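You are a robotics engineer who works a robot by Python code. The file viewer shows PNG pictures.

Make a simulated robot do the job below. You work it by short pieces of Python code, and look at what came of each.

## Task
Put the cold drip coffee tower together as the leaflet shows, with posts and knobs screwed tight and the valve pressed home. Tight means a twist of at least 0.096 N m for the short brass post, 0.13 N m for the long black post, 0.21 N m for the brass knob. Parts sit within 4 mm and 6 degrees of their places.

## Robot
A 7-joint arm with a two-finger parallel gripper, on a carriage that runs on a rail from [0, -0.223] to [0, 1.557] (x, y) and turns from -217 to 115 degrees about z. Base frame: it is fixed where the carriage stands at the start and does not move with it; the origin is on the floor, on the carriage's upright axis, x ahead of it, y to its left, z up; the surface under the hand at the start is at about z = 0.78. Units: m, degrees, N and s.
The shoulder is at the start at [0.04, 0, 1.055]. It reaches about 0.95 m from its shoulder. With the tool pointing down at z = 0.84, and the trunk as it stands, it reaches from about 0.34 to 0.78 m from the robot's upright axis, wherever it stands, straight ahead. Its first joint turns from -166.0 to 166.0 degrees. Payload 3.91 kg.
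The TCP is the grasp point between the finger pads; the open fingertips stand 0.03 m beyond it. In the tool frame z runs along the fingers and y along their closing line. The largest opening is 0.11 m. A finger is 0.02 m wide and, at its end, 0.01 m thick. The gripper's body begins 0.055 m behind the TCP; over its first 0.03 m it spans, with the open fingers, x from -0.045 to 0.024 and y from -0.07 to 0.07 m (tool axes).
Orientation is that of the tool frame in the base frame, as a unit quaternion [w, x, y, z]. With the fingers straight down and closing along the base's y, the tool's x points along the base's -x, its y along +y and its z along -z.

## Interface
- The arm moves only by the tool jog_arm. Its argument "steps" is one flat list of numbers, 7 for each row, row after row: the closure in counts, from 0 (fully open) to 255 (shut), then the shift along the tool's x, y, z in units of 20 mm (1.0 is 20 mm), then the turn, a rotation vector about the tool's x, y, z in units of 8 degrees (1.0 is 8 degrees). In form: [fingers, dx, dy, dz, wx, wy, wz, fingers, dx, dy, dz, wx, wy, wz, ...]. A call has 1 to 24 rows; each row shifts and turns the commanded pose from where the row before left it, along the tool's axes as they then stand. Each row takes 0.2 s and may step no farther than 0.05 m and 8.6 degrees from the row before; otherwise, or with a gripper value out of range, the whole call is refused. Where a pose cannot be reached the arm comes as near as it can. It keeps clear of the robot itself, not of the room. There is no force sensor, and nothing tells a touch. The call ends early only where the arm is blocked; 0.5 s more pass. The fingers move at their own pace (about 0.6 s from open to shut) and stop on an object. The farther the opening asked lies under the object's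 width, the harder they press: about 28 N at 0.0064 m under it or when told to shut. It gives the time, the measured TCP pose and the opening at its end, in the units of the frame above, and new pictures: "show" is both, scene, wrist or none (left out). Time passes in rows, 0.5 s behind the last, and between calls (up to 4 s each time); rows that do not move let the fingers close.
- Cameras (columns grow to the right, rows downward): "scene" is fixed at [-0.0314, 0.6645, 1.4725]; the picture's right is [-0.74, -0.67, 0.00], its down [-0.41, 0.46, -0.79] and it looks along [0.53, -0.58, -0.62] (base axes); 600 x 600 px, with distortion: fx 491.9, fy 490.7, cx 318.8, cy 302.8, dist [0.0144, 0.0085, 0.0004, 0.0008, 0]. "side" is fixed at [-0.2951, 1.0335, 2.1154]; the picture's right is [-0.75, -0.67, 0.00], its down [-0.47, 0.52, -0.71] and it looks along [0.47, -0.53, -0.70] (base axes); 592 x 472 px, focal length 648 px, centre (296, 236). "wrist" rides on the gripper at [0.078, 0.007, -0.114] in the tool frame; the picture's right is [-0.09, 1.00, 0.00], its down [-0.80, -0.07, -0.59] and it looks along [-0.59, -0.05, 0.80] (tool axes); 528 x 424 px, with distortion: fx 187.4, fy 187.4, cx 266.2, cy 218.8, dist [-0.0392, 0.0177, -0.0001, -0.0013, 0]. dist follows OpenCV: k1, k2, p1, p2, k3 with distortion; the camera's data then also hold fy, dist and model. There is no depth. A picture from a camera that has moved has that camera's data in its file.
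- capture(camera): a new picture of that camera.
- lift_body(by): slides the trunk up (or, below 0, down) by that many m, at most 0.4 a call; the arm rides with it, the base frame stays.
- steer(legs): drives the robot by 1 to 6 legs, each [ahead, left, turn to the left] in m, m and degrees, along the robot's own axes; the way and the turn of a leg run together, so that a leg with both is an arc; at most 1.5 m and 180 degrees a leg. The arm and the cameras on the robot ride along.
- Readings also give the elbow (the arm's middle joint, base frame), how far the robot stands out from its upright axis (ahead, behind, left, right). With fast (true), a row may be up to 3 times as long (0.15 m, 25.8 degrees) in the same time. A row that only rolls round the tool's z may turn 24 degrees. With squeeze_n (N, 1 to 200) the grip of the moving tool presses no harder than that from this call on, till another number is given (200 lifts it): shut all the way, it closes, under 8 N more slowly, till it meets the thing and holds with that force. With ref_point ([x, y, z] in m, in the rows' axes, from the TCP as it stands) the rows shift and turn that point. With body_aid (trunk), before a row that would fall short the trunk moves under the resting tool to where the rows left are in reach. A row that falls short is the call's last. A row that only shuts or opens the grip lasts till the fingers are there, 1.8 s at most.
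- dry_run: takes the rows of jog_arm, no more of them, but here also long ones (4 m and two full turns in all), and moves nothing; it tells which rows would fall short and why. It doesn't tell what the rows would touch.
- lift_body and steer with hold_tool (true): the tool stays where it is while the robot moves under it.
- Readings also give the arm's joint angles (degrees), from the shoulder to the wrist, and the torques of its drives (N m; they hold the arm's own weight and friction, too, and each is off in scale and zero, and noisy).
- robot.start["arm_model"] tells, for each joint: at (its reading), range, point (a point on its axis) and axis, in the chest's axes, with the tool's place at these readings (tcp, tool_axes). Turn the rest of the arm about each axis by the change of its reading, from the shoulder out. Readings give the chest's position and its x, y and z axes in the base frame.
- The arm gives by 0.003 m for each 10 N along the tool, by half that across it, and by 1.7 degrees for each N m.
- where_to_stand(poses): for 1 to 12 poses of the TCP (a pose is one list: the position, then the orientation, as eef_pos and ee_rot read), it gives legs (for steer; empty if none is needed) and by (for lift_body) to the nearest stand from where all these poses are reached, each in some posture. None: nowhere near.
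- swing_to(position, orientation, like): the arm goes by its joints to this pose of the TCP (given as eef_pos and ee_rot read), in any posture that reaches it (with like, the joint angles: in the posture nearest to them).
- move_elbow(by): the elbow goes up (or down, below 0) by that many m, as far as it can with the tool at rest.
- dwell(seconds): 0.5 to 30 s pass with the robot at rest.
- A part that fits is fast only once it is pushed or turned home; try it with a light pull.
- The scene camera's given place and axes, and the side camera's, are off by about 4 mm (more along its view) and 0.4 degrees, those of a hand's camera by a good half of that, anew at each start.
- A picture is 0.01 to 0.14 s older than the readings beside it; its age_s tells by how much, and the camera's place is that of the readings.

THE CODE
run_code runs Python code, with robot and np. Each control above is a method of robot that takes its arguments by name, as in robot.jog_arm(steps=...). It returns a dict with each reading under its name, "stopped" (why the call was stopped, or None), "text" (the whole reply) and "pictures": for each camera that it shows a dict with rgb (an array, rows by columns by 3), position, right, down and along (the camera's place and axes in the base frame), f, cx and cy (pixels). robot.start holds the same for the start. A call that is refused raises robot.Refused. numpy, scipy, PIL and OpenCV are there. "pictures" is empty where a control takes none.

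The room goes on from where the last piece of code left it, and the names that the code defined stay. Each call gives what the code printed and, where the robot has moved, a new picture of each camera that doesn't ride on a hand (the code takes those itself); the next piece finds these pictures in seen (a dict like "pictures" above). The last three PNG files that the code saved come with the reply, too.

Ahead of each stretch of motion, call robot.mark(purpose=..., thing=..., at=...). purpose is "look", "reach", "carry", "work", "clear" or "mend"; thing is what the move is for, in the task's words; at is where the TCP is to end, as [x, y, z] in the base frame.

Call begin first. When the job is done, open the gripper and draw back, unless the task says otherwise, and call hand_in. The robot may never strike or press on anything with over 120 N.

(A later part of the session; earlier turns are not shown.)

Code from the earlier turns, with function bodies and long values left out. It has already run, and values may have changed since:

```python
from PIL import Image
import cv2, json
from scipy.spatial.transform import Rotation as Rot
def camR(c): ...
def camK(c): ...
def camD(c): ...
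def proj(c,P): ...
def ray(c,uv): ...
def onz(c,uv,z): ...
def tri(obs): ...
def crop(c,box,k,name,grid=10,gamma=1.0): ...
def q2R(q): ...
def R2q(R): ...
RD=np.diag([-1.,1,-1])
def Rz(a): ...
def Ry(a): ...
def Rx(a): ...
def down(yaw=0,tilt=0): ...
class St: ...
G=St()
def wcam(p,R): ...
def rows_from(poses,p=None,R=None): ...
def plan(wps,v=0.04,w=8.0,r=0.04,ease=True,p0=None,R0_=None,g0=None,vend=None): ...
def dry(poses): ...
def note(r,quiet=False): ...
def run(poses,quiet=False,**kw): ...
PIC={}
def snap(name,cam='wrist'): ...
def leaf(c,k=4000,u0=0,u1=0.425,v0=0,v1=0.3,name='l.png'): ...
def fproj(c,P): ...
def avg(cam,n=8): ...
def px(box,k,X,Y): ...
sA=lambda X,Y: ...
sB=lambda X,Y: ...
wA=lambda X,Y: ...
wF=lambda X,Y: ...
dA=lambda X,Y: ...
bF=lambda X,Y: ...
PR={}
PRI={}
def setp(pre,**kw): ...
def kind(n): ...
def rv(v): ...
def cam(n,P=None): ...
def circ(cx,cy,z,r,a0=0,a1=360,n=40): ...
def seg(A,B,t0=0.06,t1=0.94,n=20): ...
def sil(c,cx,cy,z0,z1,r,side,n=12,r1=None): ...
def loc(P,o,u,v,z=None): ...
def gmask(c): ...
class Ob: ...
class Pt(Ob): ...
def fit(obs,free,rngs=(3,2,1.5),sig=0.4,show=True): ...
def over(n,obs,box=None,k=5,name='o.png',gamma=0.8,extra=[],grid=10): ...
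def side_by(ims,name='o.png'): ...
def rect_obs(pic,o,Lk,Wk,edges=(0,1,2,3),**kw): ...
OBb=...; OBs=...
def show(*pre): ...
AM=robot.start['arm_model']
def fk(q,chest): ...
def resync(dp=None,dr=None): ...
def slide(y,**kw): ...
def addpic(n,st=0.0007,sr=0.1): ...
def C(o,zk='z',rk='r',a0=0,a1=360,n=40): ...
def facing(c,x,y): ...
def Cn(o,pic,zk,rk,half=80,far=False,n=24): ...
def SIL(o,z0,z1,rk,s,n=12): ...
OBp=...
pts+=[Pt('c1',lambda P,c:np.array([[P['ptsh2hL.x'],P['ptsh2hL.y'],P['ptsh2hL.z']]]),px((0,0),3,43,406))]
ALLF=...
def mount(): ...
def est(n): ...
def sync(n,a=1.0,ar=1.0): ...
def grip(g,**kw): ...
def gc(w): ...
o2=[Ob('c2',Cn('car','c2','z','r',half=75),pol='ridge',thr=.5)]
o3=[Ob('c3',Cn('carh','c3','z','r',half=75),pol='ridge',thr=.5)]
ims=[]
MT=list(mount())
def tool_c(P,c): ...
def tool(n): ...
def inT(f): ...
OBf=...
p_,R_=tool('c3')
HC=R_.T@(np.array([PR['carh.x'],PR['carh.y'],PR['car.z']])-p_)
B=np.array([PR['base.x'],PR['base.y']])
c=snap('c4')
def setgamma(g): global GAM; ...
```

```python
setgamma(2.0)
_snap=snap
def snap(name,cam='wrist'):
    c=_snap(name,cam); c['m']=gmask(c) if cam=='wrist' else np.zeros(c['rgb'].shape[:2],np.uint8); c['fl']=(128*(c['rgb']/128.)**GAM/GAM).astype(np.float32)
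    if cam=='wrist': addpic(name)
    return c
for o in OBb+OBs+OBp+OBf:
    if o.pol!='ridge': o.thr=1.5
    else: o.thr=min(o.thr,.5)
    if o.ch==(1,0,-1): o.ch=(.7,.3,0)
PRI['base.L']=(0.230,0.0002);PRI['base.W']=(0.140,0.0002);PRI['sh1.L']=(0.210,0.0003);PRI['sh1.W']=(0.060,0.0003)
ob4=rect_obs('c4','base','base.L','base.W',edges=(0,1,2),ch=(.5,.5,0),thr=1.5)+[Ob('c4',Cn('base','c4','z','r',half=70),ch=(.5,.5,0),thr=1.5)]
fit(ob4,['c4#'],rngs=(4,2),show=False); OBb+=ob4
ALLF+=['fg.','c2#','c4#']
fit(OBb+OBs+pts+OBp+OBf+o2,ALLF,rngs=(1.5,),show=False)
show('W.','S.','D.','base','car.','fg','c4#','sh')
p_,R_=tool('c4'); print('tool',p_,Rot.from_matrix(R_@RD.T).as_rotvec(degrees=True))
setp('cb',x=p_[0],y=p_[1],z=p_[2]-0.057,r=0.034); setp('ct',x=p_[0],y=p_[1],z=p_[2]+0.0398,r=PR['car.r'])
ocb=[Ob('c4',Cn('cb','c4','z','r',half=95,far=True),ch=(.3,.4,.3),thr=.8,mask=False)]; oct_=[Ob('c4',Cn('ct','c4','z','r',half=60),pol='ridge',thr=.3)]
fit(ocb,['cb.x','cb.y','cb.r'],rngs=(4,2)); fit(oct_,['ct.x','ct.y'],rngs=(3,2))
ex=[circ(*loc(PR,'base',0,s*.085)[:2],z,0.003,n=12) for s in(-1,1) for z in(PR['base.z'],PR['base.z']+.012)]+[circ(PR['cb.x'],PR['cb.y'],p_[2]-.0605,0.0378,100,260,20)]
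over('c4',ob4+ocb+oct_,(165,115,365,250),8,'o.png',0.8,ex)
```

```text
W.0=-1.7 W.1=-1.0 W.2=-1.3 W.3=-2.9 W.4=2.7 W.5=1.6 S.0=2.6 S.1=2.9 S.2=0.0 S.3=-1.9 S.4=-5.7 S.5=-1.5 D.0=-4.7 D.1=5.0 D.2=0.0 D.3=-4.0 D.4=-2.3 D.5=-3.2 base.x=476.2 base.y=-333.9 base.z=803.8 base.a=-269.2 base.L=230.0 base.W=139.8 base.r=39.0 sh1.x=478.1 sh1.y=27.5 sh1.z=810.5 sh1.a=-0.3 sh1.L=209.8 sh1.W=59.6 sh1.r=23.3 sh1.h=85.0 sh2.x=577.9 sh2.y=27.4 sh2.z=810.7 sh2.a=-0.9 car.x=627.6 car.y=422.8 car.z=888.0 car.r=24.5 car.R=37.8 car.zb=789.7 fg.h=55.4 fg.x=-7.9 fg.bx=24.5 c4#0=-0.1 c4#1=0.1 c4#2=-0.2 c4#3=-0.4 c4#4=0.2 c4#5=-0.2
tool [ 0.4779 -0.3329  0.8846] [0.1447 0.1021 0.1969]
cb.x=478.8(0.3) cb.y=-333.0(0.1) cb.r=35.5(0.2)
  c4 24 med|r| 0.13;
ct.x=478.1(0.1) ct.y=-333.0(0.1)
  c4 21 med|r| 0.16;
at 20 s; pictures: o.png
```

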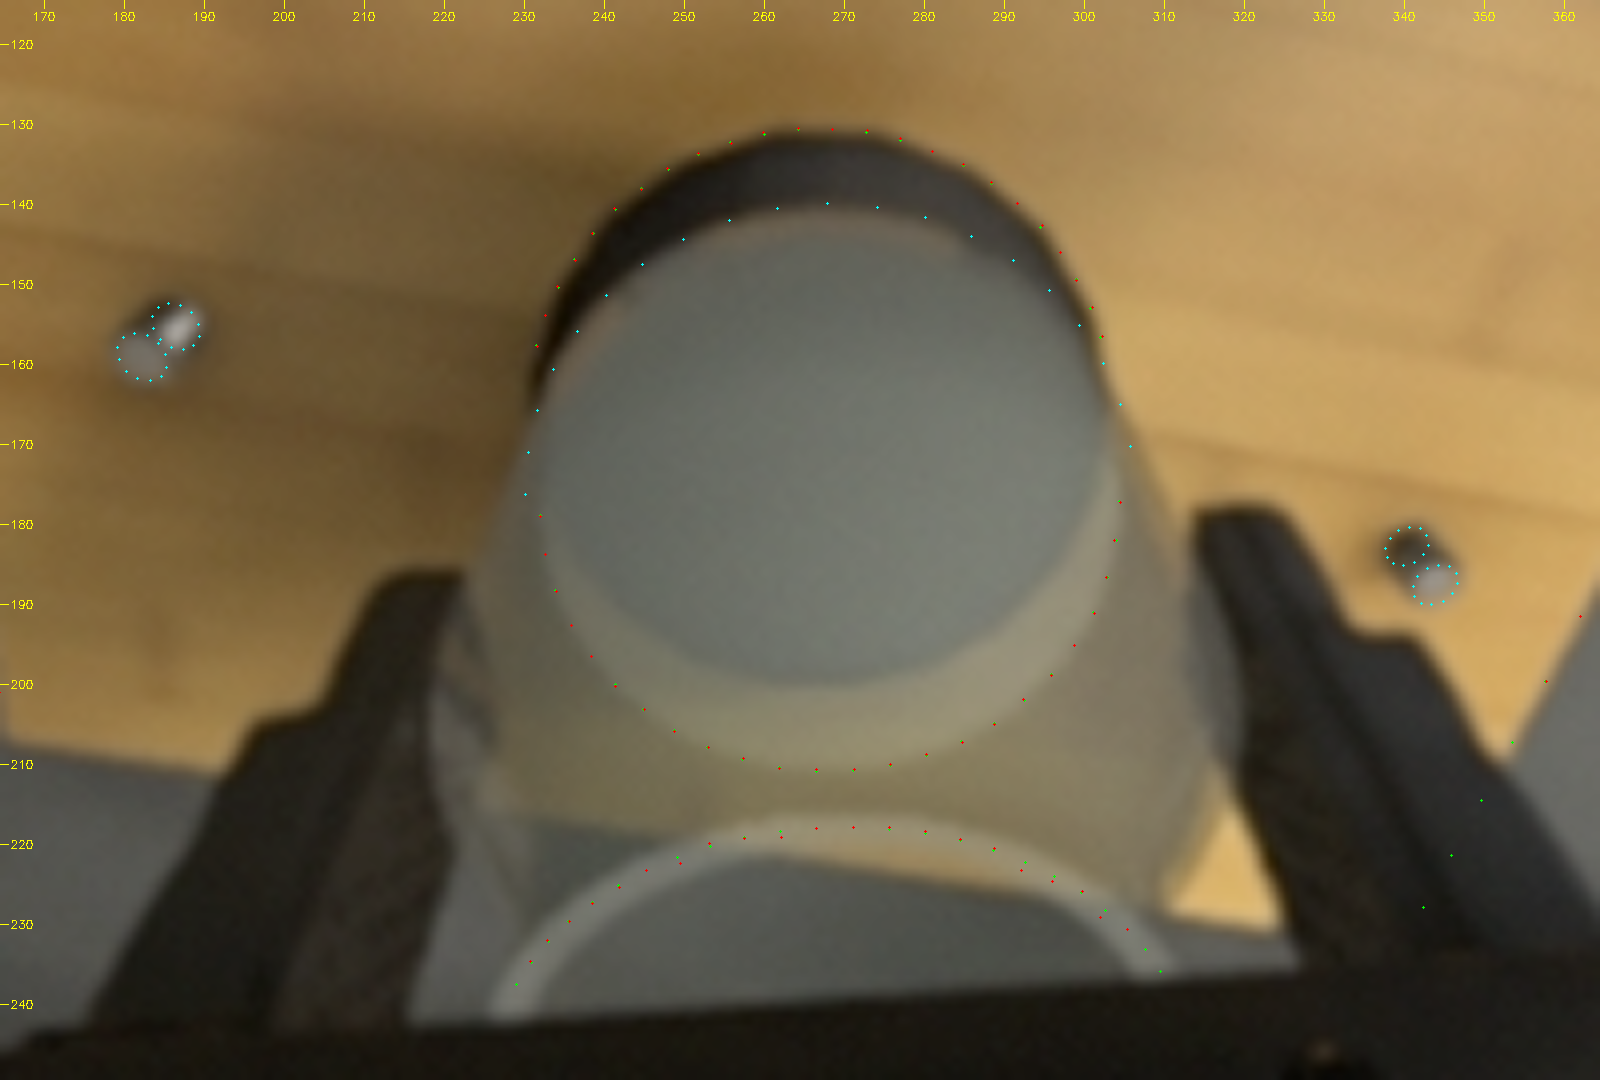

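```python
def axes(q):
    R=np.eye(3);t=np.zeros(3);A=[];Pn=[]
    for i in range(7):
        a=np.array(AM['axis'][i]);a=a/np.linalg.norm(a);p_=np.array(AM['point'][i]);A.append(R@a);Pn.append(R@p_+t)
        Ri=rv(a*np.radians(q[i]-AM['at'][i])); t=t+R@(p_-Ri@p_);R=R@Ri
    return np.array(A),np.array(Pn),R@np.array(AM['tcp'])+t
def force(ref,now=None,off=0.0):
    """external force on the tool from torque change (rough)"""
    now=now or G.last; A,Pn,tc=axes(now['joint angles']); tc=tc+[0,0,-off]; J=np.cross(A,tc-Pn)
    d=np.array(now['joint torques'])-np.array(ref['joint torques']); wt=1/np.array([.5,.7,.5,.5,.15,.15,.1])
    F=np.linalg.lstsq(J*wt[:,None],-d*wt,rcond=None)[0]
    print('   F',F.round(1),'dtau',d.round(2)); return F
def rel(d,v=0.02,g=None,**kw): return run(plan([(G.p+np.array(d),None,g)],v=v),**kw)
ref=G.last
run(plan([(G.p+[-.0021,-.0009,-.012],None),(G.p+[-.0021,-.0009,-.025],None)],v=0.012)); force(ref); c=snap('c5')
crop(c,(200,120,340,250),6,'w.png',10,0.8)
```

```text
t 20.5 p [ 0.4753 -0.3344  0.8599] err mm [ 0.8 -0.1 -0.1] rot err [0.11 0.   0.11] w 0.0751 stop None
   q [42.5, 53.4, -7.4, 74.0, 7.6, 53.1, -51.7] tau [-0.93, -32.62, -0.45, -7.55, -0.05, 0.35, -0.06] xy [-0.0028, 0.1278, -0.3] chest z 1.056
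   F [ 0.8 -1.   1.9] dtau [ 0.2   1.32  0.38  1.22  0.    0.25 -0.07]
at 21 s; pictures: scene, side, w.png
```

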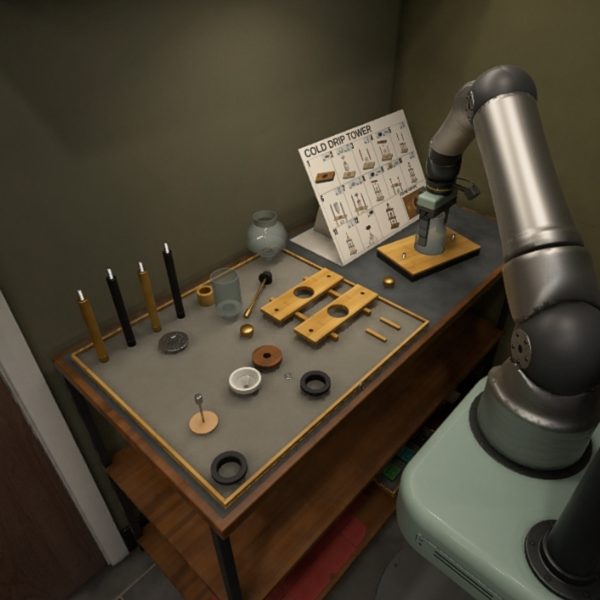

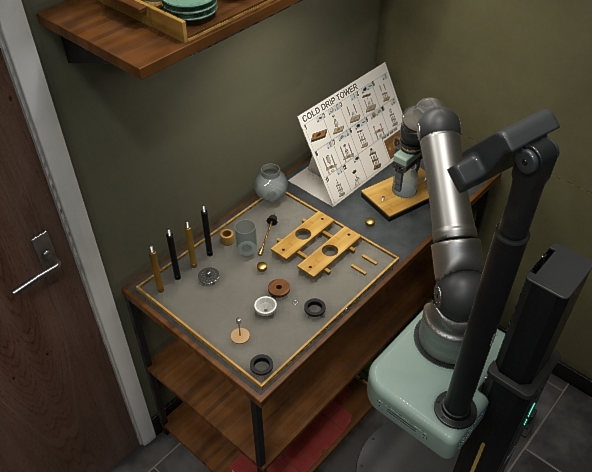

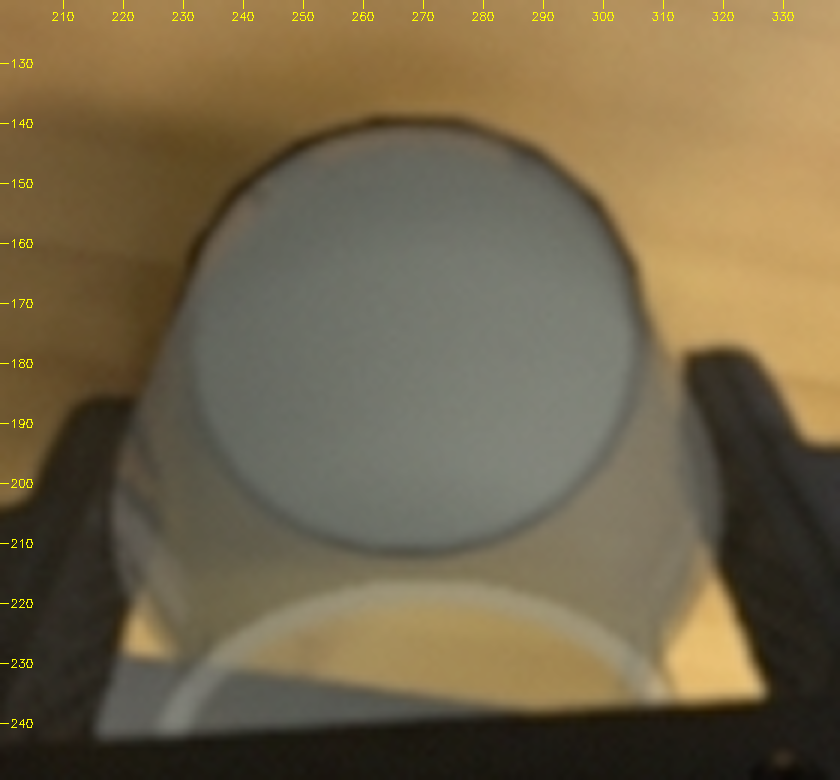

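```python
rel([0,0,-0.0012]); force(ref)
```

```text
t 21.0 p [ 0.4752 -0.3343  0.8598] err mm [0.7 0.  1. ] rot err [ 0.11 -0.11  0.11] w 0.075 stop None
   q [42.5, 53.4, -7.4, 74.1, 7.6, 53.0, -51.7] tau [-0.68, -28.91, -0.06, -7.33, -0.03, -0.09, -0.11] xy [-0.0028, 0.1278, -0.3] chest z 1.0561
   F [-0.8  0.9  7.7] dtau [ 0.45  5.03  0.77  1.44  0.02 -0.19 -0.12]
at 21 s; pictures: scene, side
```

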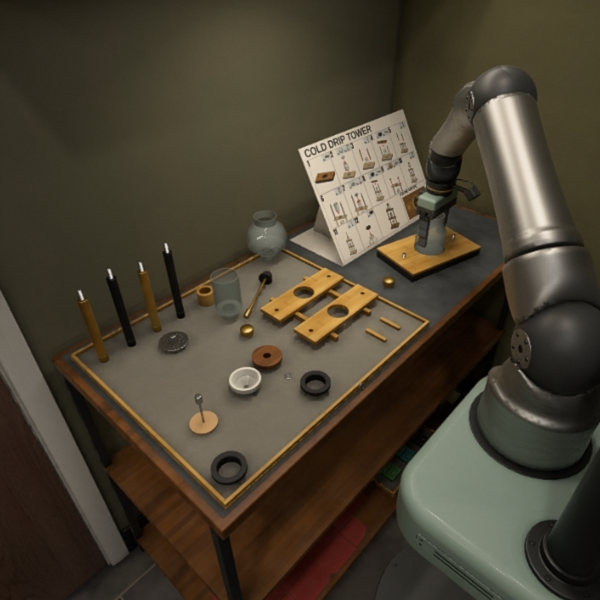

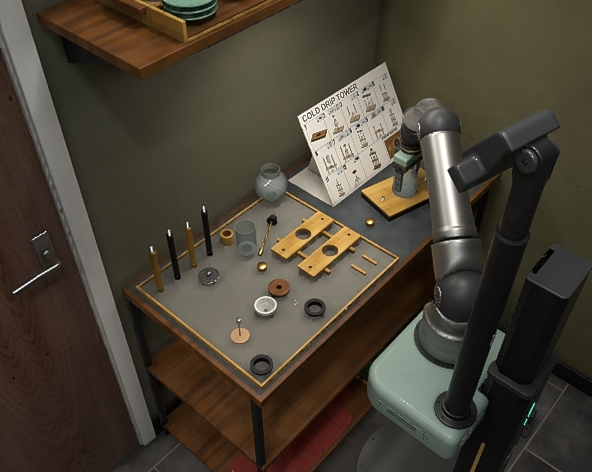

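```python
robot.mark(purpose='clear',thing='carafe',at=[B[0],B[1],0.95])
resync((0.7,0,0.3),(0.13,0,0.15))
grip(gc(0.095),quiet=True)
F=np.array([PR['fun.x'],PR['fun.y']]); print(F,PR['fun.z'])
robot.mark(purpose='reach',thing='funnel',at=[F[0],F[1],0.825])
run(plan([(G.p+[0,0,0.115],None),([F[0],F[1]-0.03,0.93],down(-45),gc(0.078)),([F[0],F[1],0.865],down(-45))],v=0.048,r=0.04))
c=snap('f1'); crop(c,(0,0,528,260),3,'w.png',20,0.8)
```

```text
[0.4793 0.2894] 0.8083141193145171
t 26.6 p [0.4816 0.2893 0.8634] err mm [ 2.3 -0.1 -1.6] rot err [-0.23  0.34 -0.18] w 0.0787 stop None
   q [-27.3, 34.2, -9.2, 113.1, 9.1, 33.8, 57.3] tau [-0.14, -23.53, -0.6, -6.59, -0.1, 0.14, -0.06] xy [-0.0028, 0.1277, -0.3] chest z 1.056
at 27 s; pictures: scene, side, w.png
```

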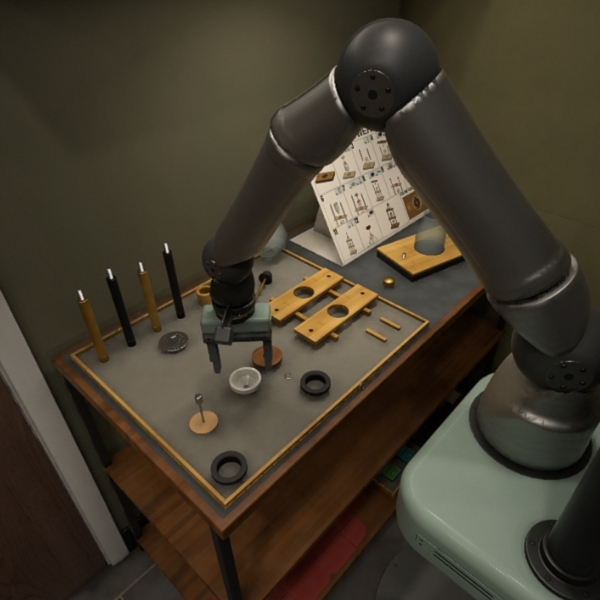

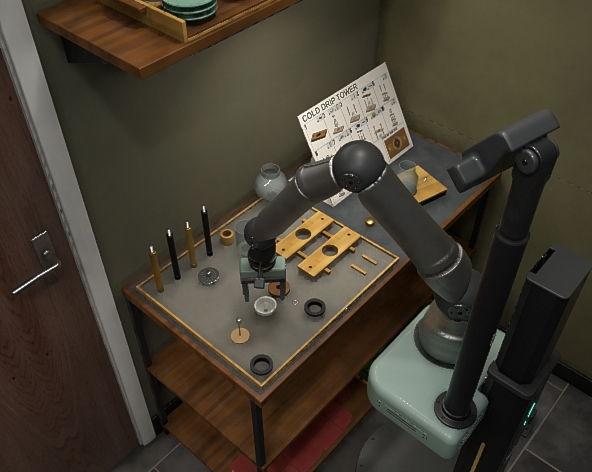

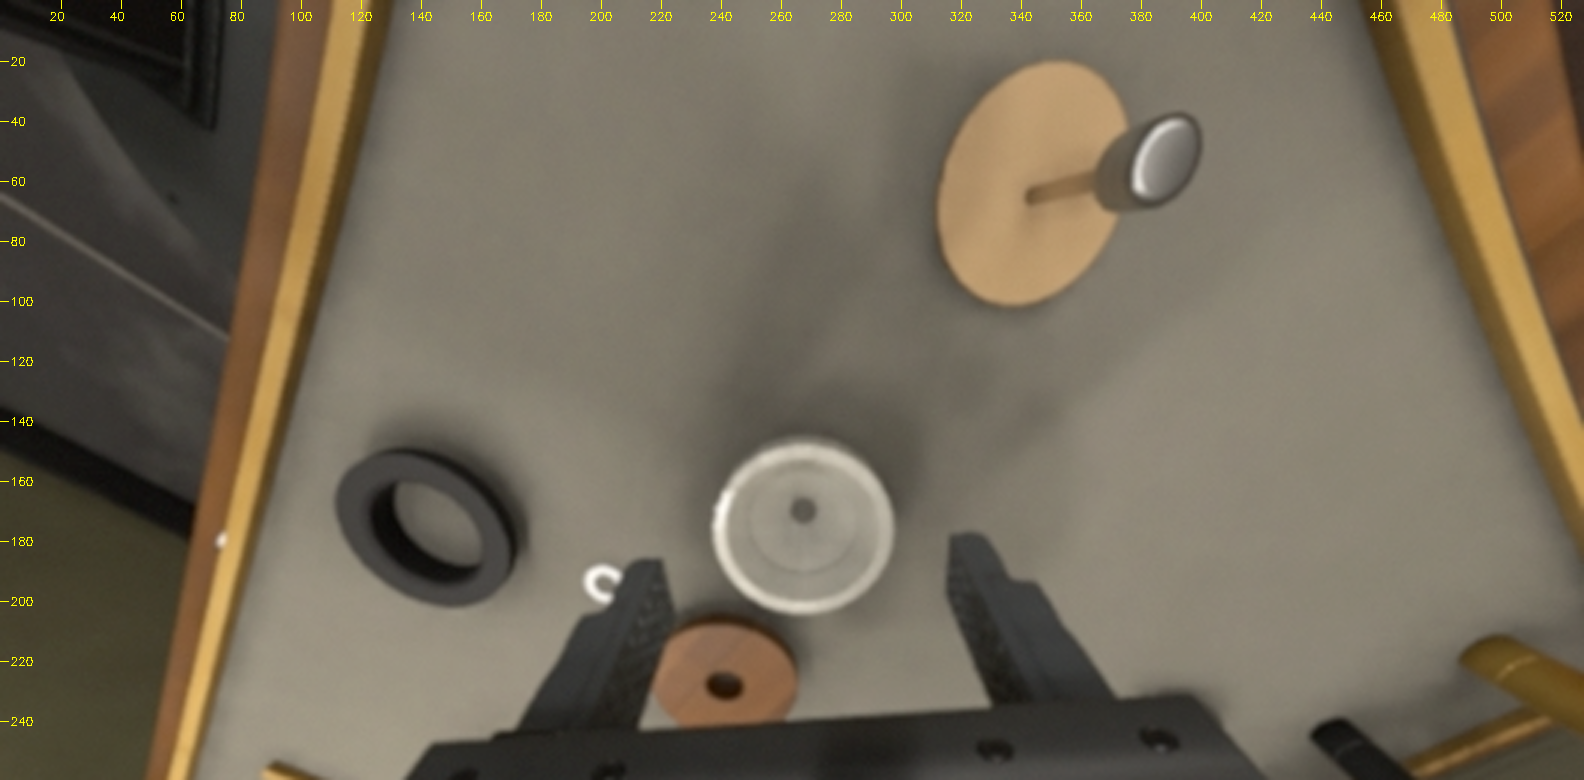

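```python
LUM=(.34,.33,.33)
setp('rg1',x=0.382,y=0.205,z=0.8035,r=0.031,ri=0.020)
setp('rg2',x=0.38,y=0.42,z=0.8035); q_=onz(cam('S1'),[px((60,230),5,846,1180)],0.8035)[0]; setp('rg2',x=q_[0],y=q_[1])
setp('fil',zt=0.862,rt=0.007)
of=[Ob('f1',C('fun'),pol='ridge',thr=2,tag='fun'),Ob('f1',C('fil'),ch=(1,0,0),thr=2,tag='fil'),Ob('f1',Cn('lid','f1','z','rh',half=180,n=16),ch=(1,0,0),thr=2,tag='lid')]
fit(of,['f1#'],rngs=(4,2))
org=[]
for n in('S1','D1','w0','f1'):
    org+=[Ob(n,Cn('rg1',n,'z','r',far=True,half=85),ch=LUM,thr=1.5,tag='rg1'),Ob(n,Cn('rg1',n,'z','ri',half=70,n=14),ch=LUM,thr=1.5,tag='rg1')]
fit(org,['rg1.'],rngs=(3,2))
OBp+=of+org; ALLF+=['f1#','rg1.']; ALLF.remove('fil.'); ALLF+=['fil.x','fil.y','fil.z','fil.r']
fit(OBb+OBs+pts+OBp+OBf+o2,ALLF,rngs=(1.5,),show=False)
show('W.','base','fun','fil','lid','rg1','f1#','c1#')
print(tool('f1')[0],est('f1')[0])
print(tri([(cam('f1'),px((0,0),3,1167,160)),(cam('S1'),px((60,230),5,693,833))]))
ex=[circ(PR['fil.x'],PR['fil.y'],z,0.006,n=16) for z in(0.861,0.847)]+[circ(PR['fun.x'],PR['fun.y'],z,r,n=30) for z,r in((PR['fun.z'],0.029),(0.788,0.005))]
side_by([over('f1',OBp,(100,10,410,245),4,None,0.8,ex),over('S1',OBp,(180,355,270,440),7,None,0.8,ex)])
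```

```text
f1 93 med|r| 0.17;
rg1.x=381.9(0.1) rg1.y=205.2(0.1) rg1.z=803.9(0.3) rg1.r=27.9(0.2) rg1.ri=19.2(0.2)
  D1 38 med|r| 0.16;  S1 38 med|r| 0.20;  f1 38 med|r| 0.20;  w0 38 med|r| 0.15;
W.0=-1.7 W.1=0.2 W.2=-0.1 W.3=-2.4 W.4=2.2 W.5=1.6 base.x=478.0 base.y=-333.8 base.z=803.8 base.a=-268.8 base.L=230.0 base.W=139.8 base.r=39.0 c1#0=0.4 c1#1=0.4 c1#2=-1.0 c1#3=0.3 c1#4=0.3 c1#5=0.2 lid.x=499.5 lid.y=217.7 lid.z=803.3 lid.r=29.3 lid.rh=7.9 fun.x=480.7 fun.y=289.6 fun.z=808.7 fun.r=27.0 fil.x=469.4 fil.y=394.3 fil.z=793.4 fil.r=23.6 f1#0=-0.3 f1#1=-0.5 f1#2=0.5 f1#3=-0.2 f1#4=-1.0 f1#5=0.2 rg1.x=383.8 rg1.y=205.6 rg1.z=803.9 rg1.r=27.9 rg1.ri=19.0 fil.zt=862.0 fil.rt=7.0
[0.4821 0.2897 0.8645] [0.4818 0.2896 0.8641]
(array([0.469 , 0.3944, 0.8585]), [array([-1.2, -0.1]), array([-0.3, -0.1])])
at 27 s; pictures: o.png
```

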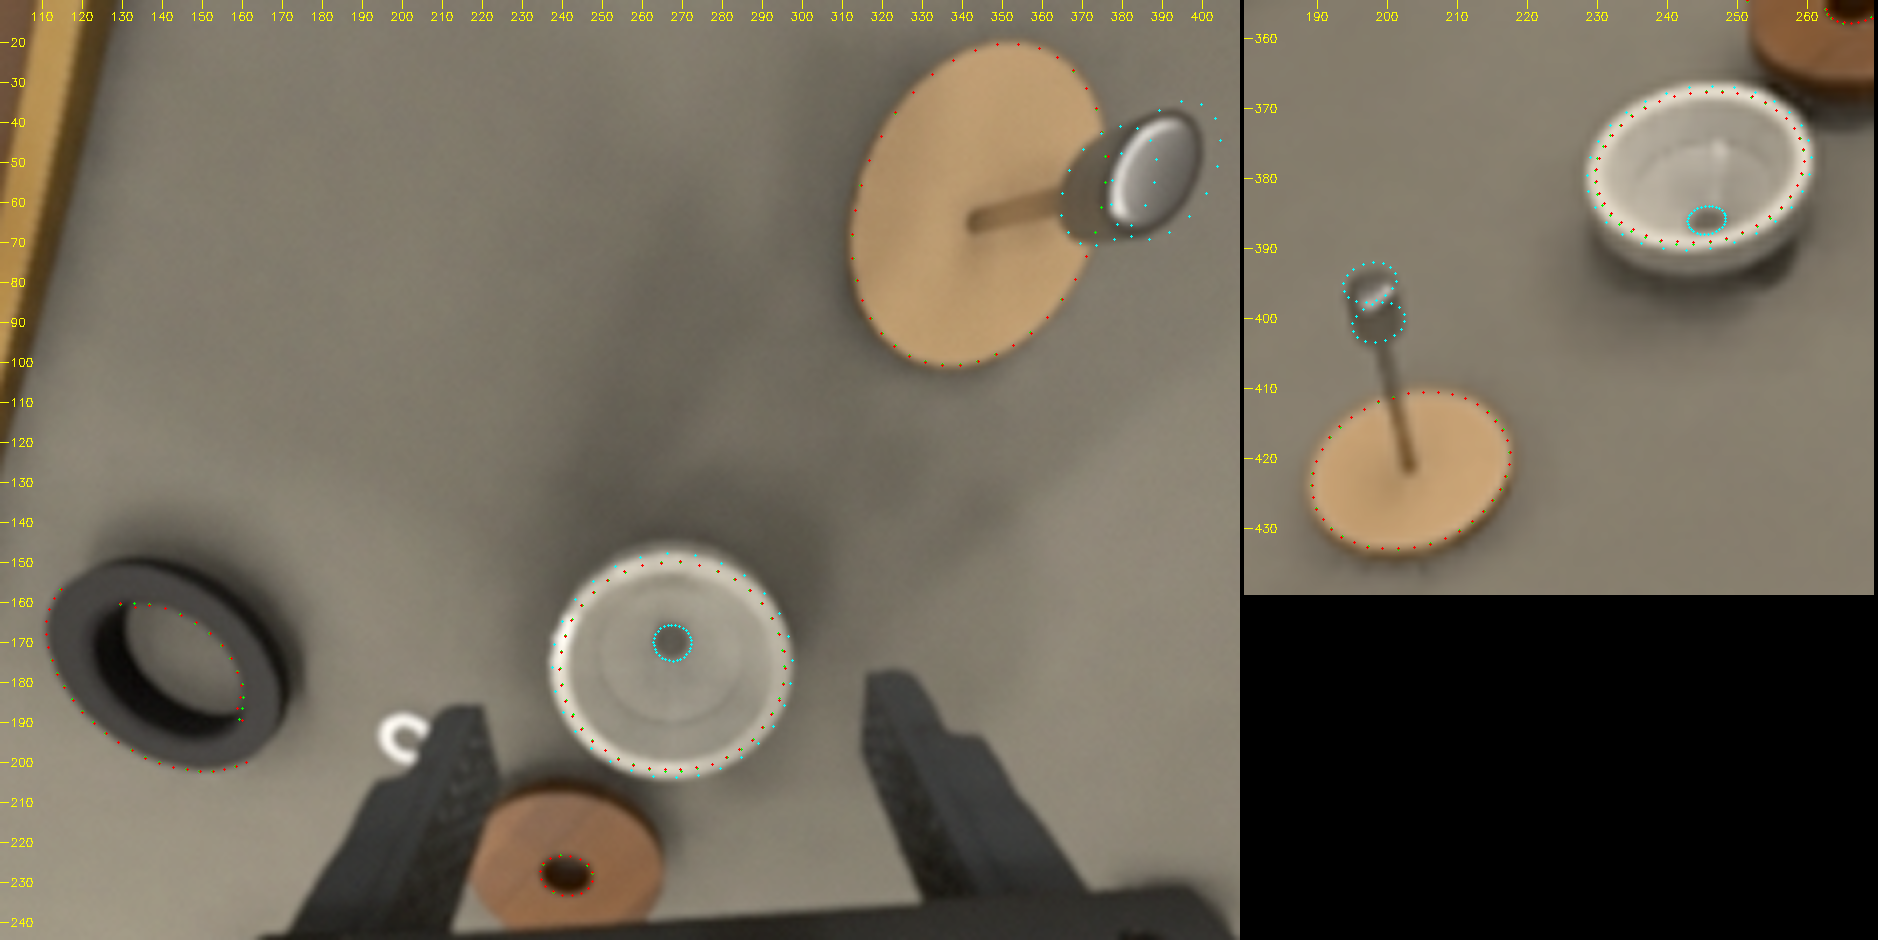

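```python
def sync(n,a=1.0,ar=0.7):
    p_,R_=tool(n); Re=est(n)[1]; dp=p_-G.p; dr=Rot.from_matrix(R_@G.R.T).as_rotvec()
    print('sync dp',(dp*1e3).round(1),'dr',np.degrees(dr).round(2)); G.p=G.p+a*dp; G.R=rv(ar*dr)@G.R
sync('f1'); F=np.array([PR['fun.x'],PR['fun.y']]); B=np.array([PR['base.x'],PR['base.y']])
robot.mark(purpose='reach',thing='funnel',at=[F[0],F[1],0.826])
run(plan([([F[0],F[1],0.826],down(-45),gc(0.072))],v=0.03))
grip(255,squeeze_n=10); snap('f2')
assert 0.054<G.last['width']<0.063
robot.mark(purpose='carry',thing='funnel',at=[B[0],B[1],0.924])
run(plan([([F[0],F[1],0.90],None),([B[0],B[1],0.985],None),([B[0],B[1],0.948],None)],v=0.048,r=0.05))
c=snap('f3'); side_by([crop(PIC['f2'],(180,120,360,250),4,None,20,0.8),crop(c,(100,40,400,250),4,None,20,0.8)])
```

```text
sync dp [ 2.8  0.4 -0.5] dr [-0.2   0.43 -0.17]
t 28.0 p [0.4798 0.2889 0.8244] err mm [-0.9 -0.7 -1.6] rot err [ 0.06 -0.15  0.08] w 0.0717 stop None
   q [-26.2, 38.5, -7.7, 113.7, 10.3, 28.3, 55.9] tau [-1.77, -24.67, -0.72, -5.86, 0.01, 0.16, -0.01] xy [-0.0028, 0.1277, -0.3] chest z 1.056
t 29.4 p [0.4799 0.289  0.8243] err mm [-0.8 -0.6 -1.7] rot err [ 0.06 -0.15  0.08] w 0.0557 stop None
   q [-26.2, 38.5, -7.7, 113.7, 10.3, 28.3, 55.9] tau [-0.39, -24.97, -0.83, -5.69, -0.1, 0.06, -0.08] xy [-0.0028, 0.1277, -0.3] chest z 1.056
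t 33.7 p [ 0.4763 -0.3348  0.9465] err mm [-1.7 -1.  -1.5] rot err [-0.13 -0.32  0.23] w 0.0562 stop None
   q [38.2, 47.3, -15.0, 72.0, 12.6, 62.0, -9.7] tau [-2.11, -32.18, -1.89, -8.53, -0.11, -0.01, -0.04] xy [-0.0028, 0.1278, -0.3] chest z 1.056
at 34 s; pictures: scene, side, o.png
```

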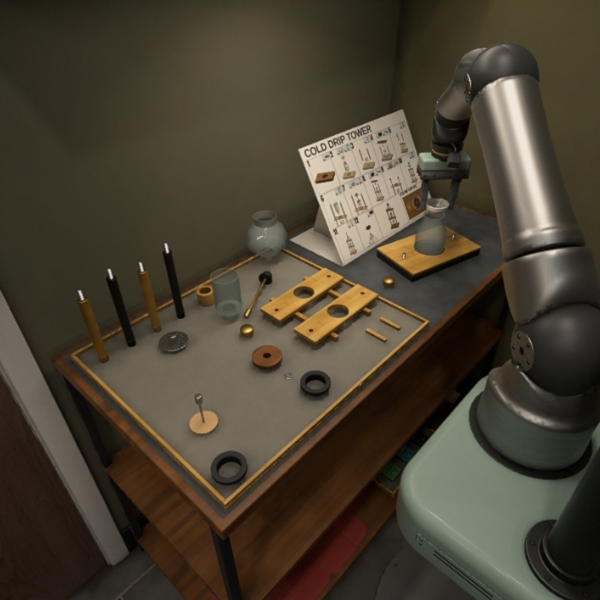

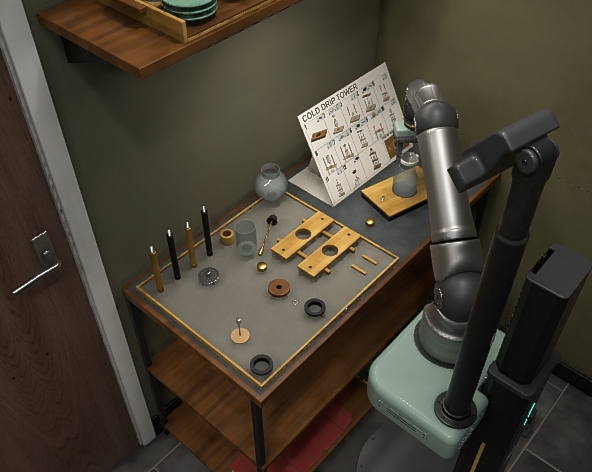

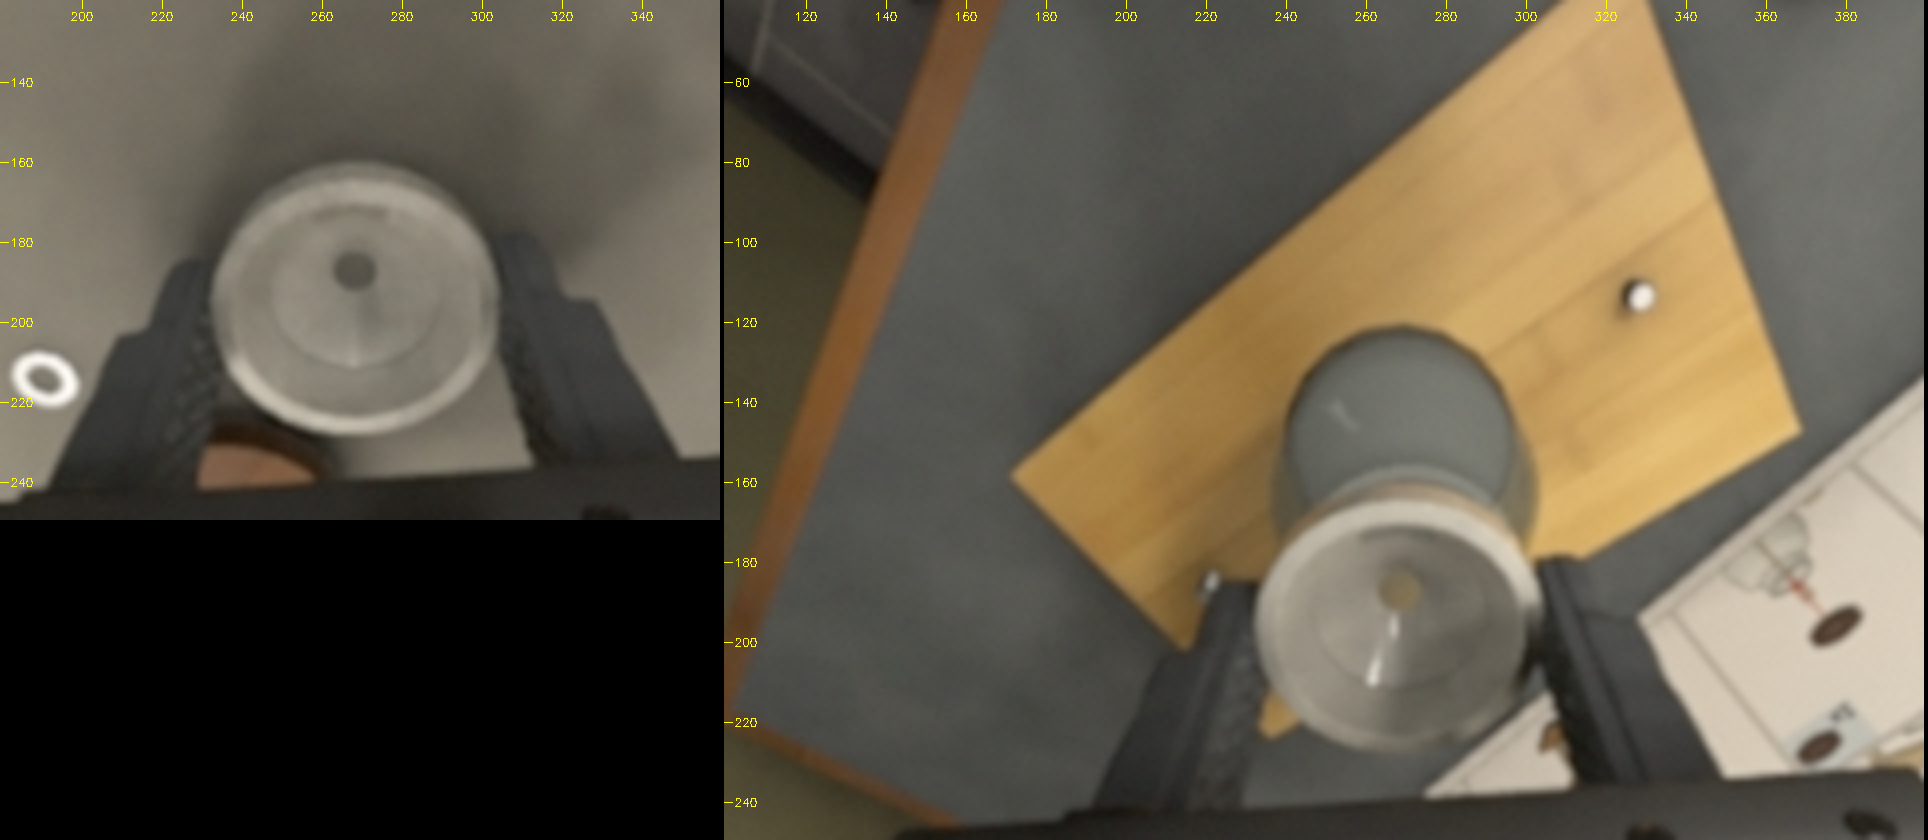

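```python
def base_obs(n,edges=(0,1,2,3),rec=True):
    o=rect_obs(n,'base','base.L','base.W',edges=edges,ch=(.5,.5,0),thr=1.5)
    if rec: o+=[Ob(n,Cn('base',n,'z','r',half=60),ch=(.5,.5,0),thr=1.5)]
    return o
class Excl:
    pass
def excl(n,polys=[],circles=[]):
    m=PIC[n]['m']
    for p_ in polys: cv2.fillPoly(m,[np.array(p_,np.int32)],1)
    for (x,y,r) in circles: cv2.circle(m,(int(x),int(y)),int(r),1,-1)
excl('f3',circles=[(268,196,40)])
ob=base_obs('f3'); fit(ob,['f3#'],rngs=(4,2)); OBb+=ob; ALLF+=['f3#']
def bundle(extra=[]):
    fit(OBb+OBs+pts+OBp+OBf+o2+extra,ALLF,rngs=(1.5,),show=False); show('W.','base')
bundle()
p_,R_=tool('f3'); print(p_,est('f3')[0])
setp('h',x=p_[0],y=p_[1],z=p_[2]-0.0165,r=0.029,ri=0.005,zi=p_[2]-0.037)
oh=[Ob('f3',Cn('h','f3','z','r',far=True,half=70),ch=LUM,thr=1,mask=False),Ob('f3',C('h','zi','ri',n=16),ch=(0,0,1),thr=1,mask=False)]
fit(oh,['h.x','h.y','h.r','h.ri'],rngs=(3,2))
setp('ct',x=PR['base.x'],y=PR['base.y'],z=0.8985)
oc=[Ob('f3',Cn('ct','f3','z','r',half=60),pol='ridge',thr=.3,mask=False)]; fit(oc,['ct.x','ct.y'],rngs=(2,))
over('f3',ob+oh+oc,(165,90,375,235),6,'o.png')
```

```text
f3 73 med|r| 0.07;
W.0=-1.7 W.1=-0.1 W.2=-0.4 W.3=-3.4 W.4=2.4 W.5=1.4 base.x=477.1 base.y=-333.8 base.z=803.9 base.a=-268.8 base.L=230.0 base.W=139.8 base.r=39.1
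[ 0.4759 -0.3343  0.9469] [ 0.4758 -0.3348  0.9467]
h.x=475.5(0.2) h.y=-333.7(0.2) h.r=28.9(0.2) h.ri=4.9(0.1)
  f3 29 med|r| 0.14;
ct.x=477.8(0.2) ct.y=-333.2(0.2)
  f3 21 med|r| 0.17;
at 34 s; pictures: o.png
```

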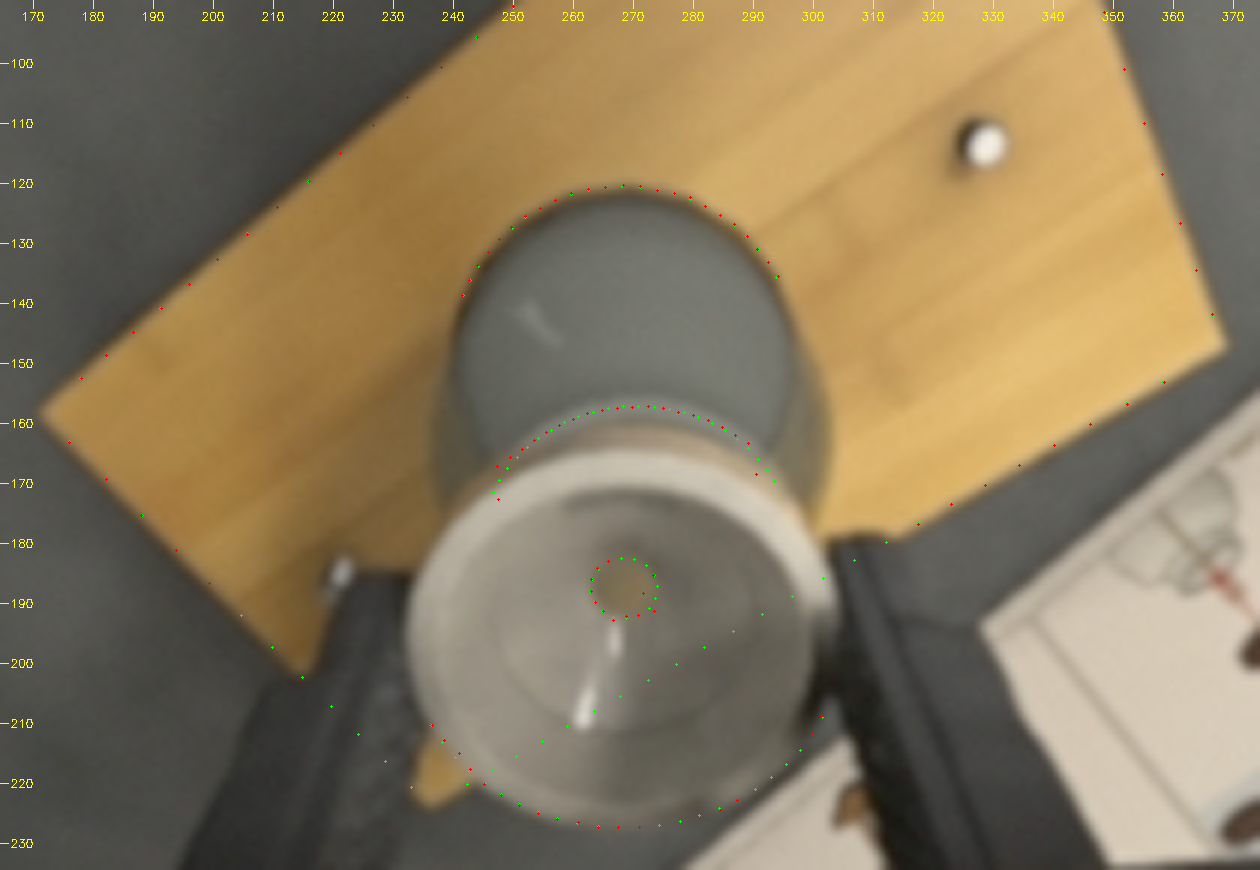

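```python
def touch(ref,step=0.0015,n=4,thr=3.5,off=0.0):
    for i in range(n+1):
        Fz=force(ref,off=off)[2]
        if Fz>thr: return True
        if i<n: rel([0,0,-step],quiet=True); print('   z',G.last['eef_pos'][2],'cmd %.4f'%G.p[2])
    return False
ref=G.last; sync('f3',ar=0.5)
run(plan([(G.p+[.0021,.0003,-.010],None),(G.p+[.0021,.0003,-.0235],None)],v=0.012))
print(touch(ref,n=2)); c=snap('f4'); s_=robot.capture(camera='scene')['pictures']['scene']
side_by([crop(c,(200,120,340,250),5,None,10,0.8),crop(s_,(395,175,475,265),8,None,10,0.8)])
```

```text
sync dp [-2.1 -0.6 -1.1] dr [-0.07 -0.2   0.17]
t 34.5 p [ 0.4793 -0.3351  0.9258] err mm [ 1.3 -1.1  2.4] rot err [-0.14 -0.33  0.1 ] w 0.0562 stop None
   q [38.2, 49.2, -14.7, 72.1, 13.0, 60.0, -9.6] tau [-0.91, -28.45, -1.06, -7.12, 0.08, -0.27, -0.11] xy [-0.0028, 0.1278, -0.3] chest z 1.0561
   F [-0.8  1.2  6.2] dtau [ 1.2   3.73  0.83  1.41  0.19 -0.26 -0.07]
True
at 35 s; pictures: scene, side, o.png
```

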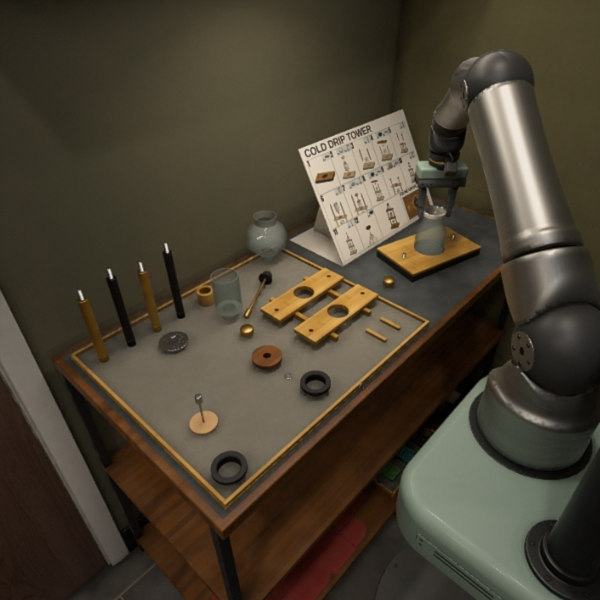

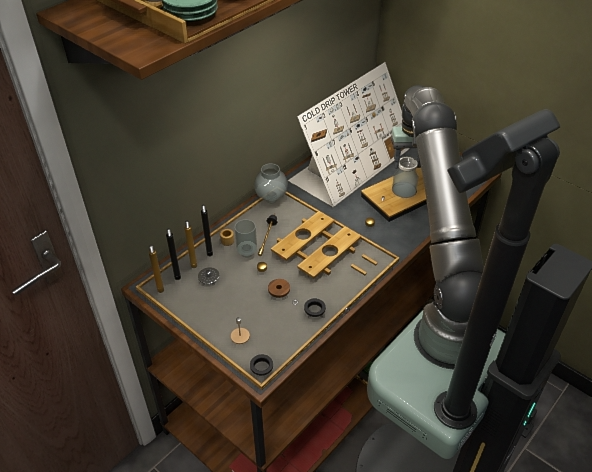

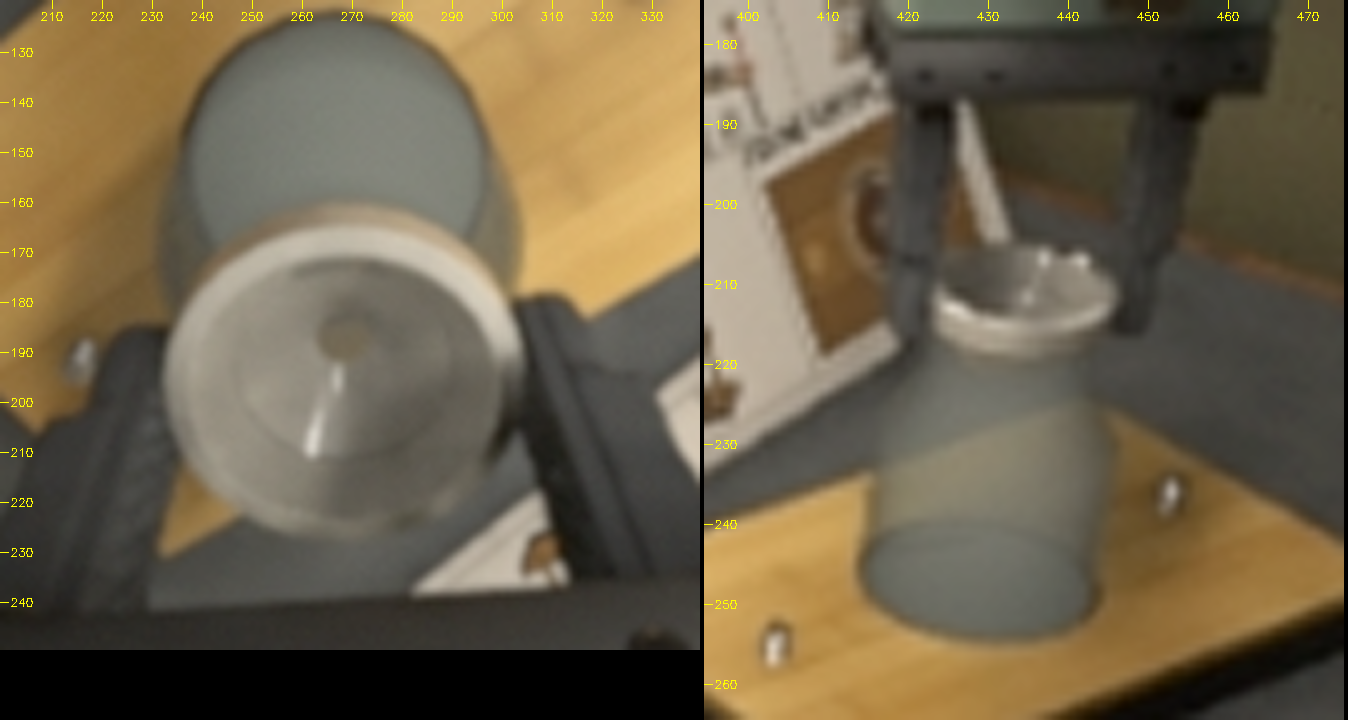

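```python
OBq=[]
for o,y,z in(('K1',0.2475,0.953),('B1',0.3075,0.938),('K2',0.3675,0.953),('B2',0.4275,0.938)):
    setp(o,x=0.738,y=y,z=z,r=0.008,zb=0.788)
    for n in('S1','D1','w0','c1','f1'):
        z0=0.80 if not(o=='K2' and n in('S1',)) else 0.83
        z1=z-0.008 if n not in('c1','f1') else 0.86
        if n=='w0' and o=='K1': z0=0.87
        if n=='w0' and o=='B1': z0=0.82
        OBq+=[Ob(n,SIL(o,z0,z1,'r',s,14),thr=0.8,tag=o) for s in(-1,1)]
    fit([x for x in OBq if x.tag==o],[o+'.x',o+'.y',o+'.r'],rngs=(2.5,1.5))
ex=[circ(PR[o+'.x'],PR[o+'.y'],z,r,n=14) for o in('K1','B1','K2','B2') for z,r in((PR[o+'.z'],.008),(PR[o+'.z']+.02,.003),(.788,.008))]
side_by([over('S1',OBq,(70,235,195,370),7,None,0.7,ex),over('w0',OBq,(410,200,528,275),7,None,0.7,ex)])
r=robot.dry_run(steps=[0,0,0,0,0,0,0]); print(r.keys())
```

```text
K1.x=738.6(0.2) K1.y=247.6(0.2) K1.r=8.6(0.1)
  D1 28 med|r| 0.12;  S1 28 med|r| 0.09;  c1 0 med|r| -1.00;  f1 0 med|r| -1.00;  w0 18 med|r| 0.06;
B1.x=738.2(0.2) B1.y=307.5(0.2) B1.r=8.7(0.1)
  D1 25 med|r| 0.23;  S1 21 med|r| 0.19;  c1 7 med|r| 0.09;  f1 0 med|r| -1.00;  w0 24 med|r| 0.20;
K2.x=738.2(0.2) K2.y=367.7(0.1) K2.r=8.6(0.1)
  D1 28 med|r| 0.11;  S1 28 med|r| 0.05;  c1 20 med|r| 0.33;  f1 28 med|r| 0.24;  w0 28 med|r| 0.16;
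B2.x=738.7(0.2) B2.y=427.2(0.1) B2.r=9.1(0.1)
  D1 25 med|r| 0.25;  S1 25 med|r| 0.12;  c1 20 med|r| 0.16;  f1 10 med|r| 0.70;  w0 24 med|r| 0.43;
dict_keys(['stopped', 'text', 'every row is in reach', 'pictures'])
at 35 s; pictures: scene, side, o.png
```

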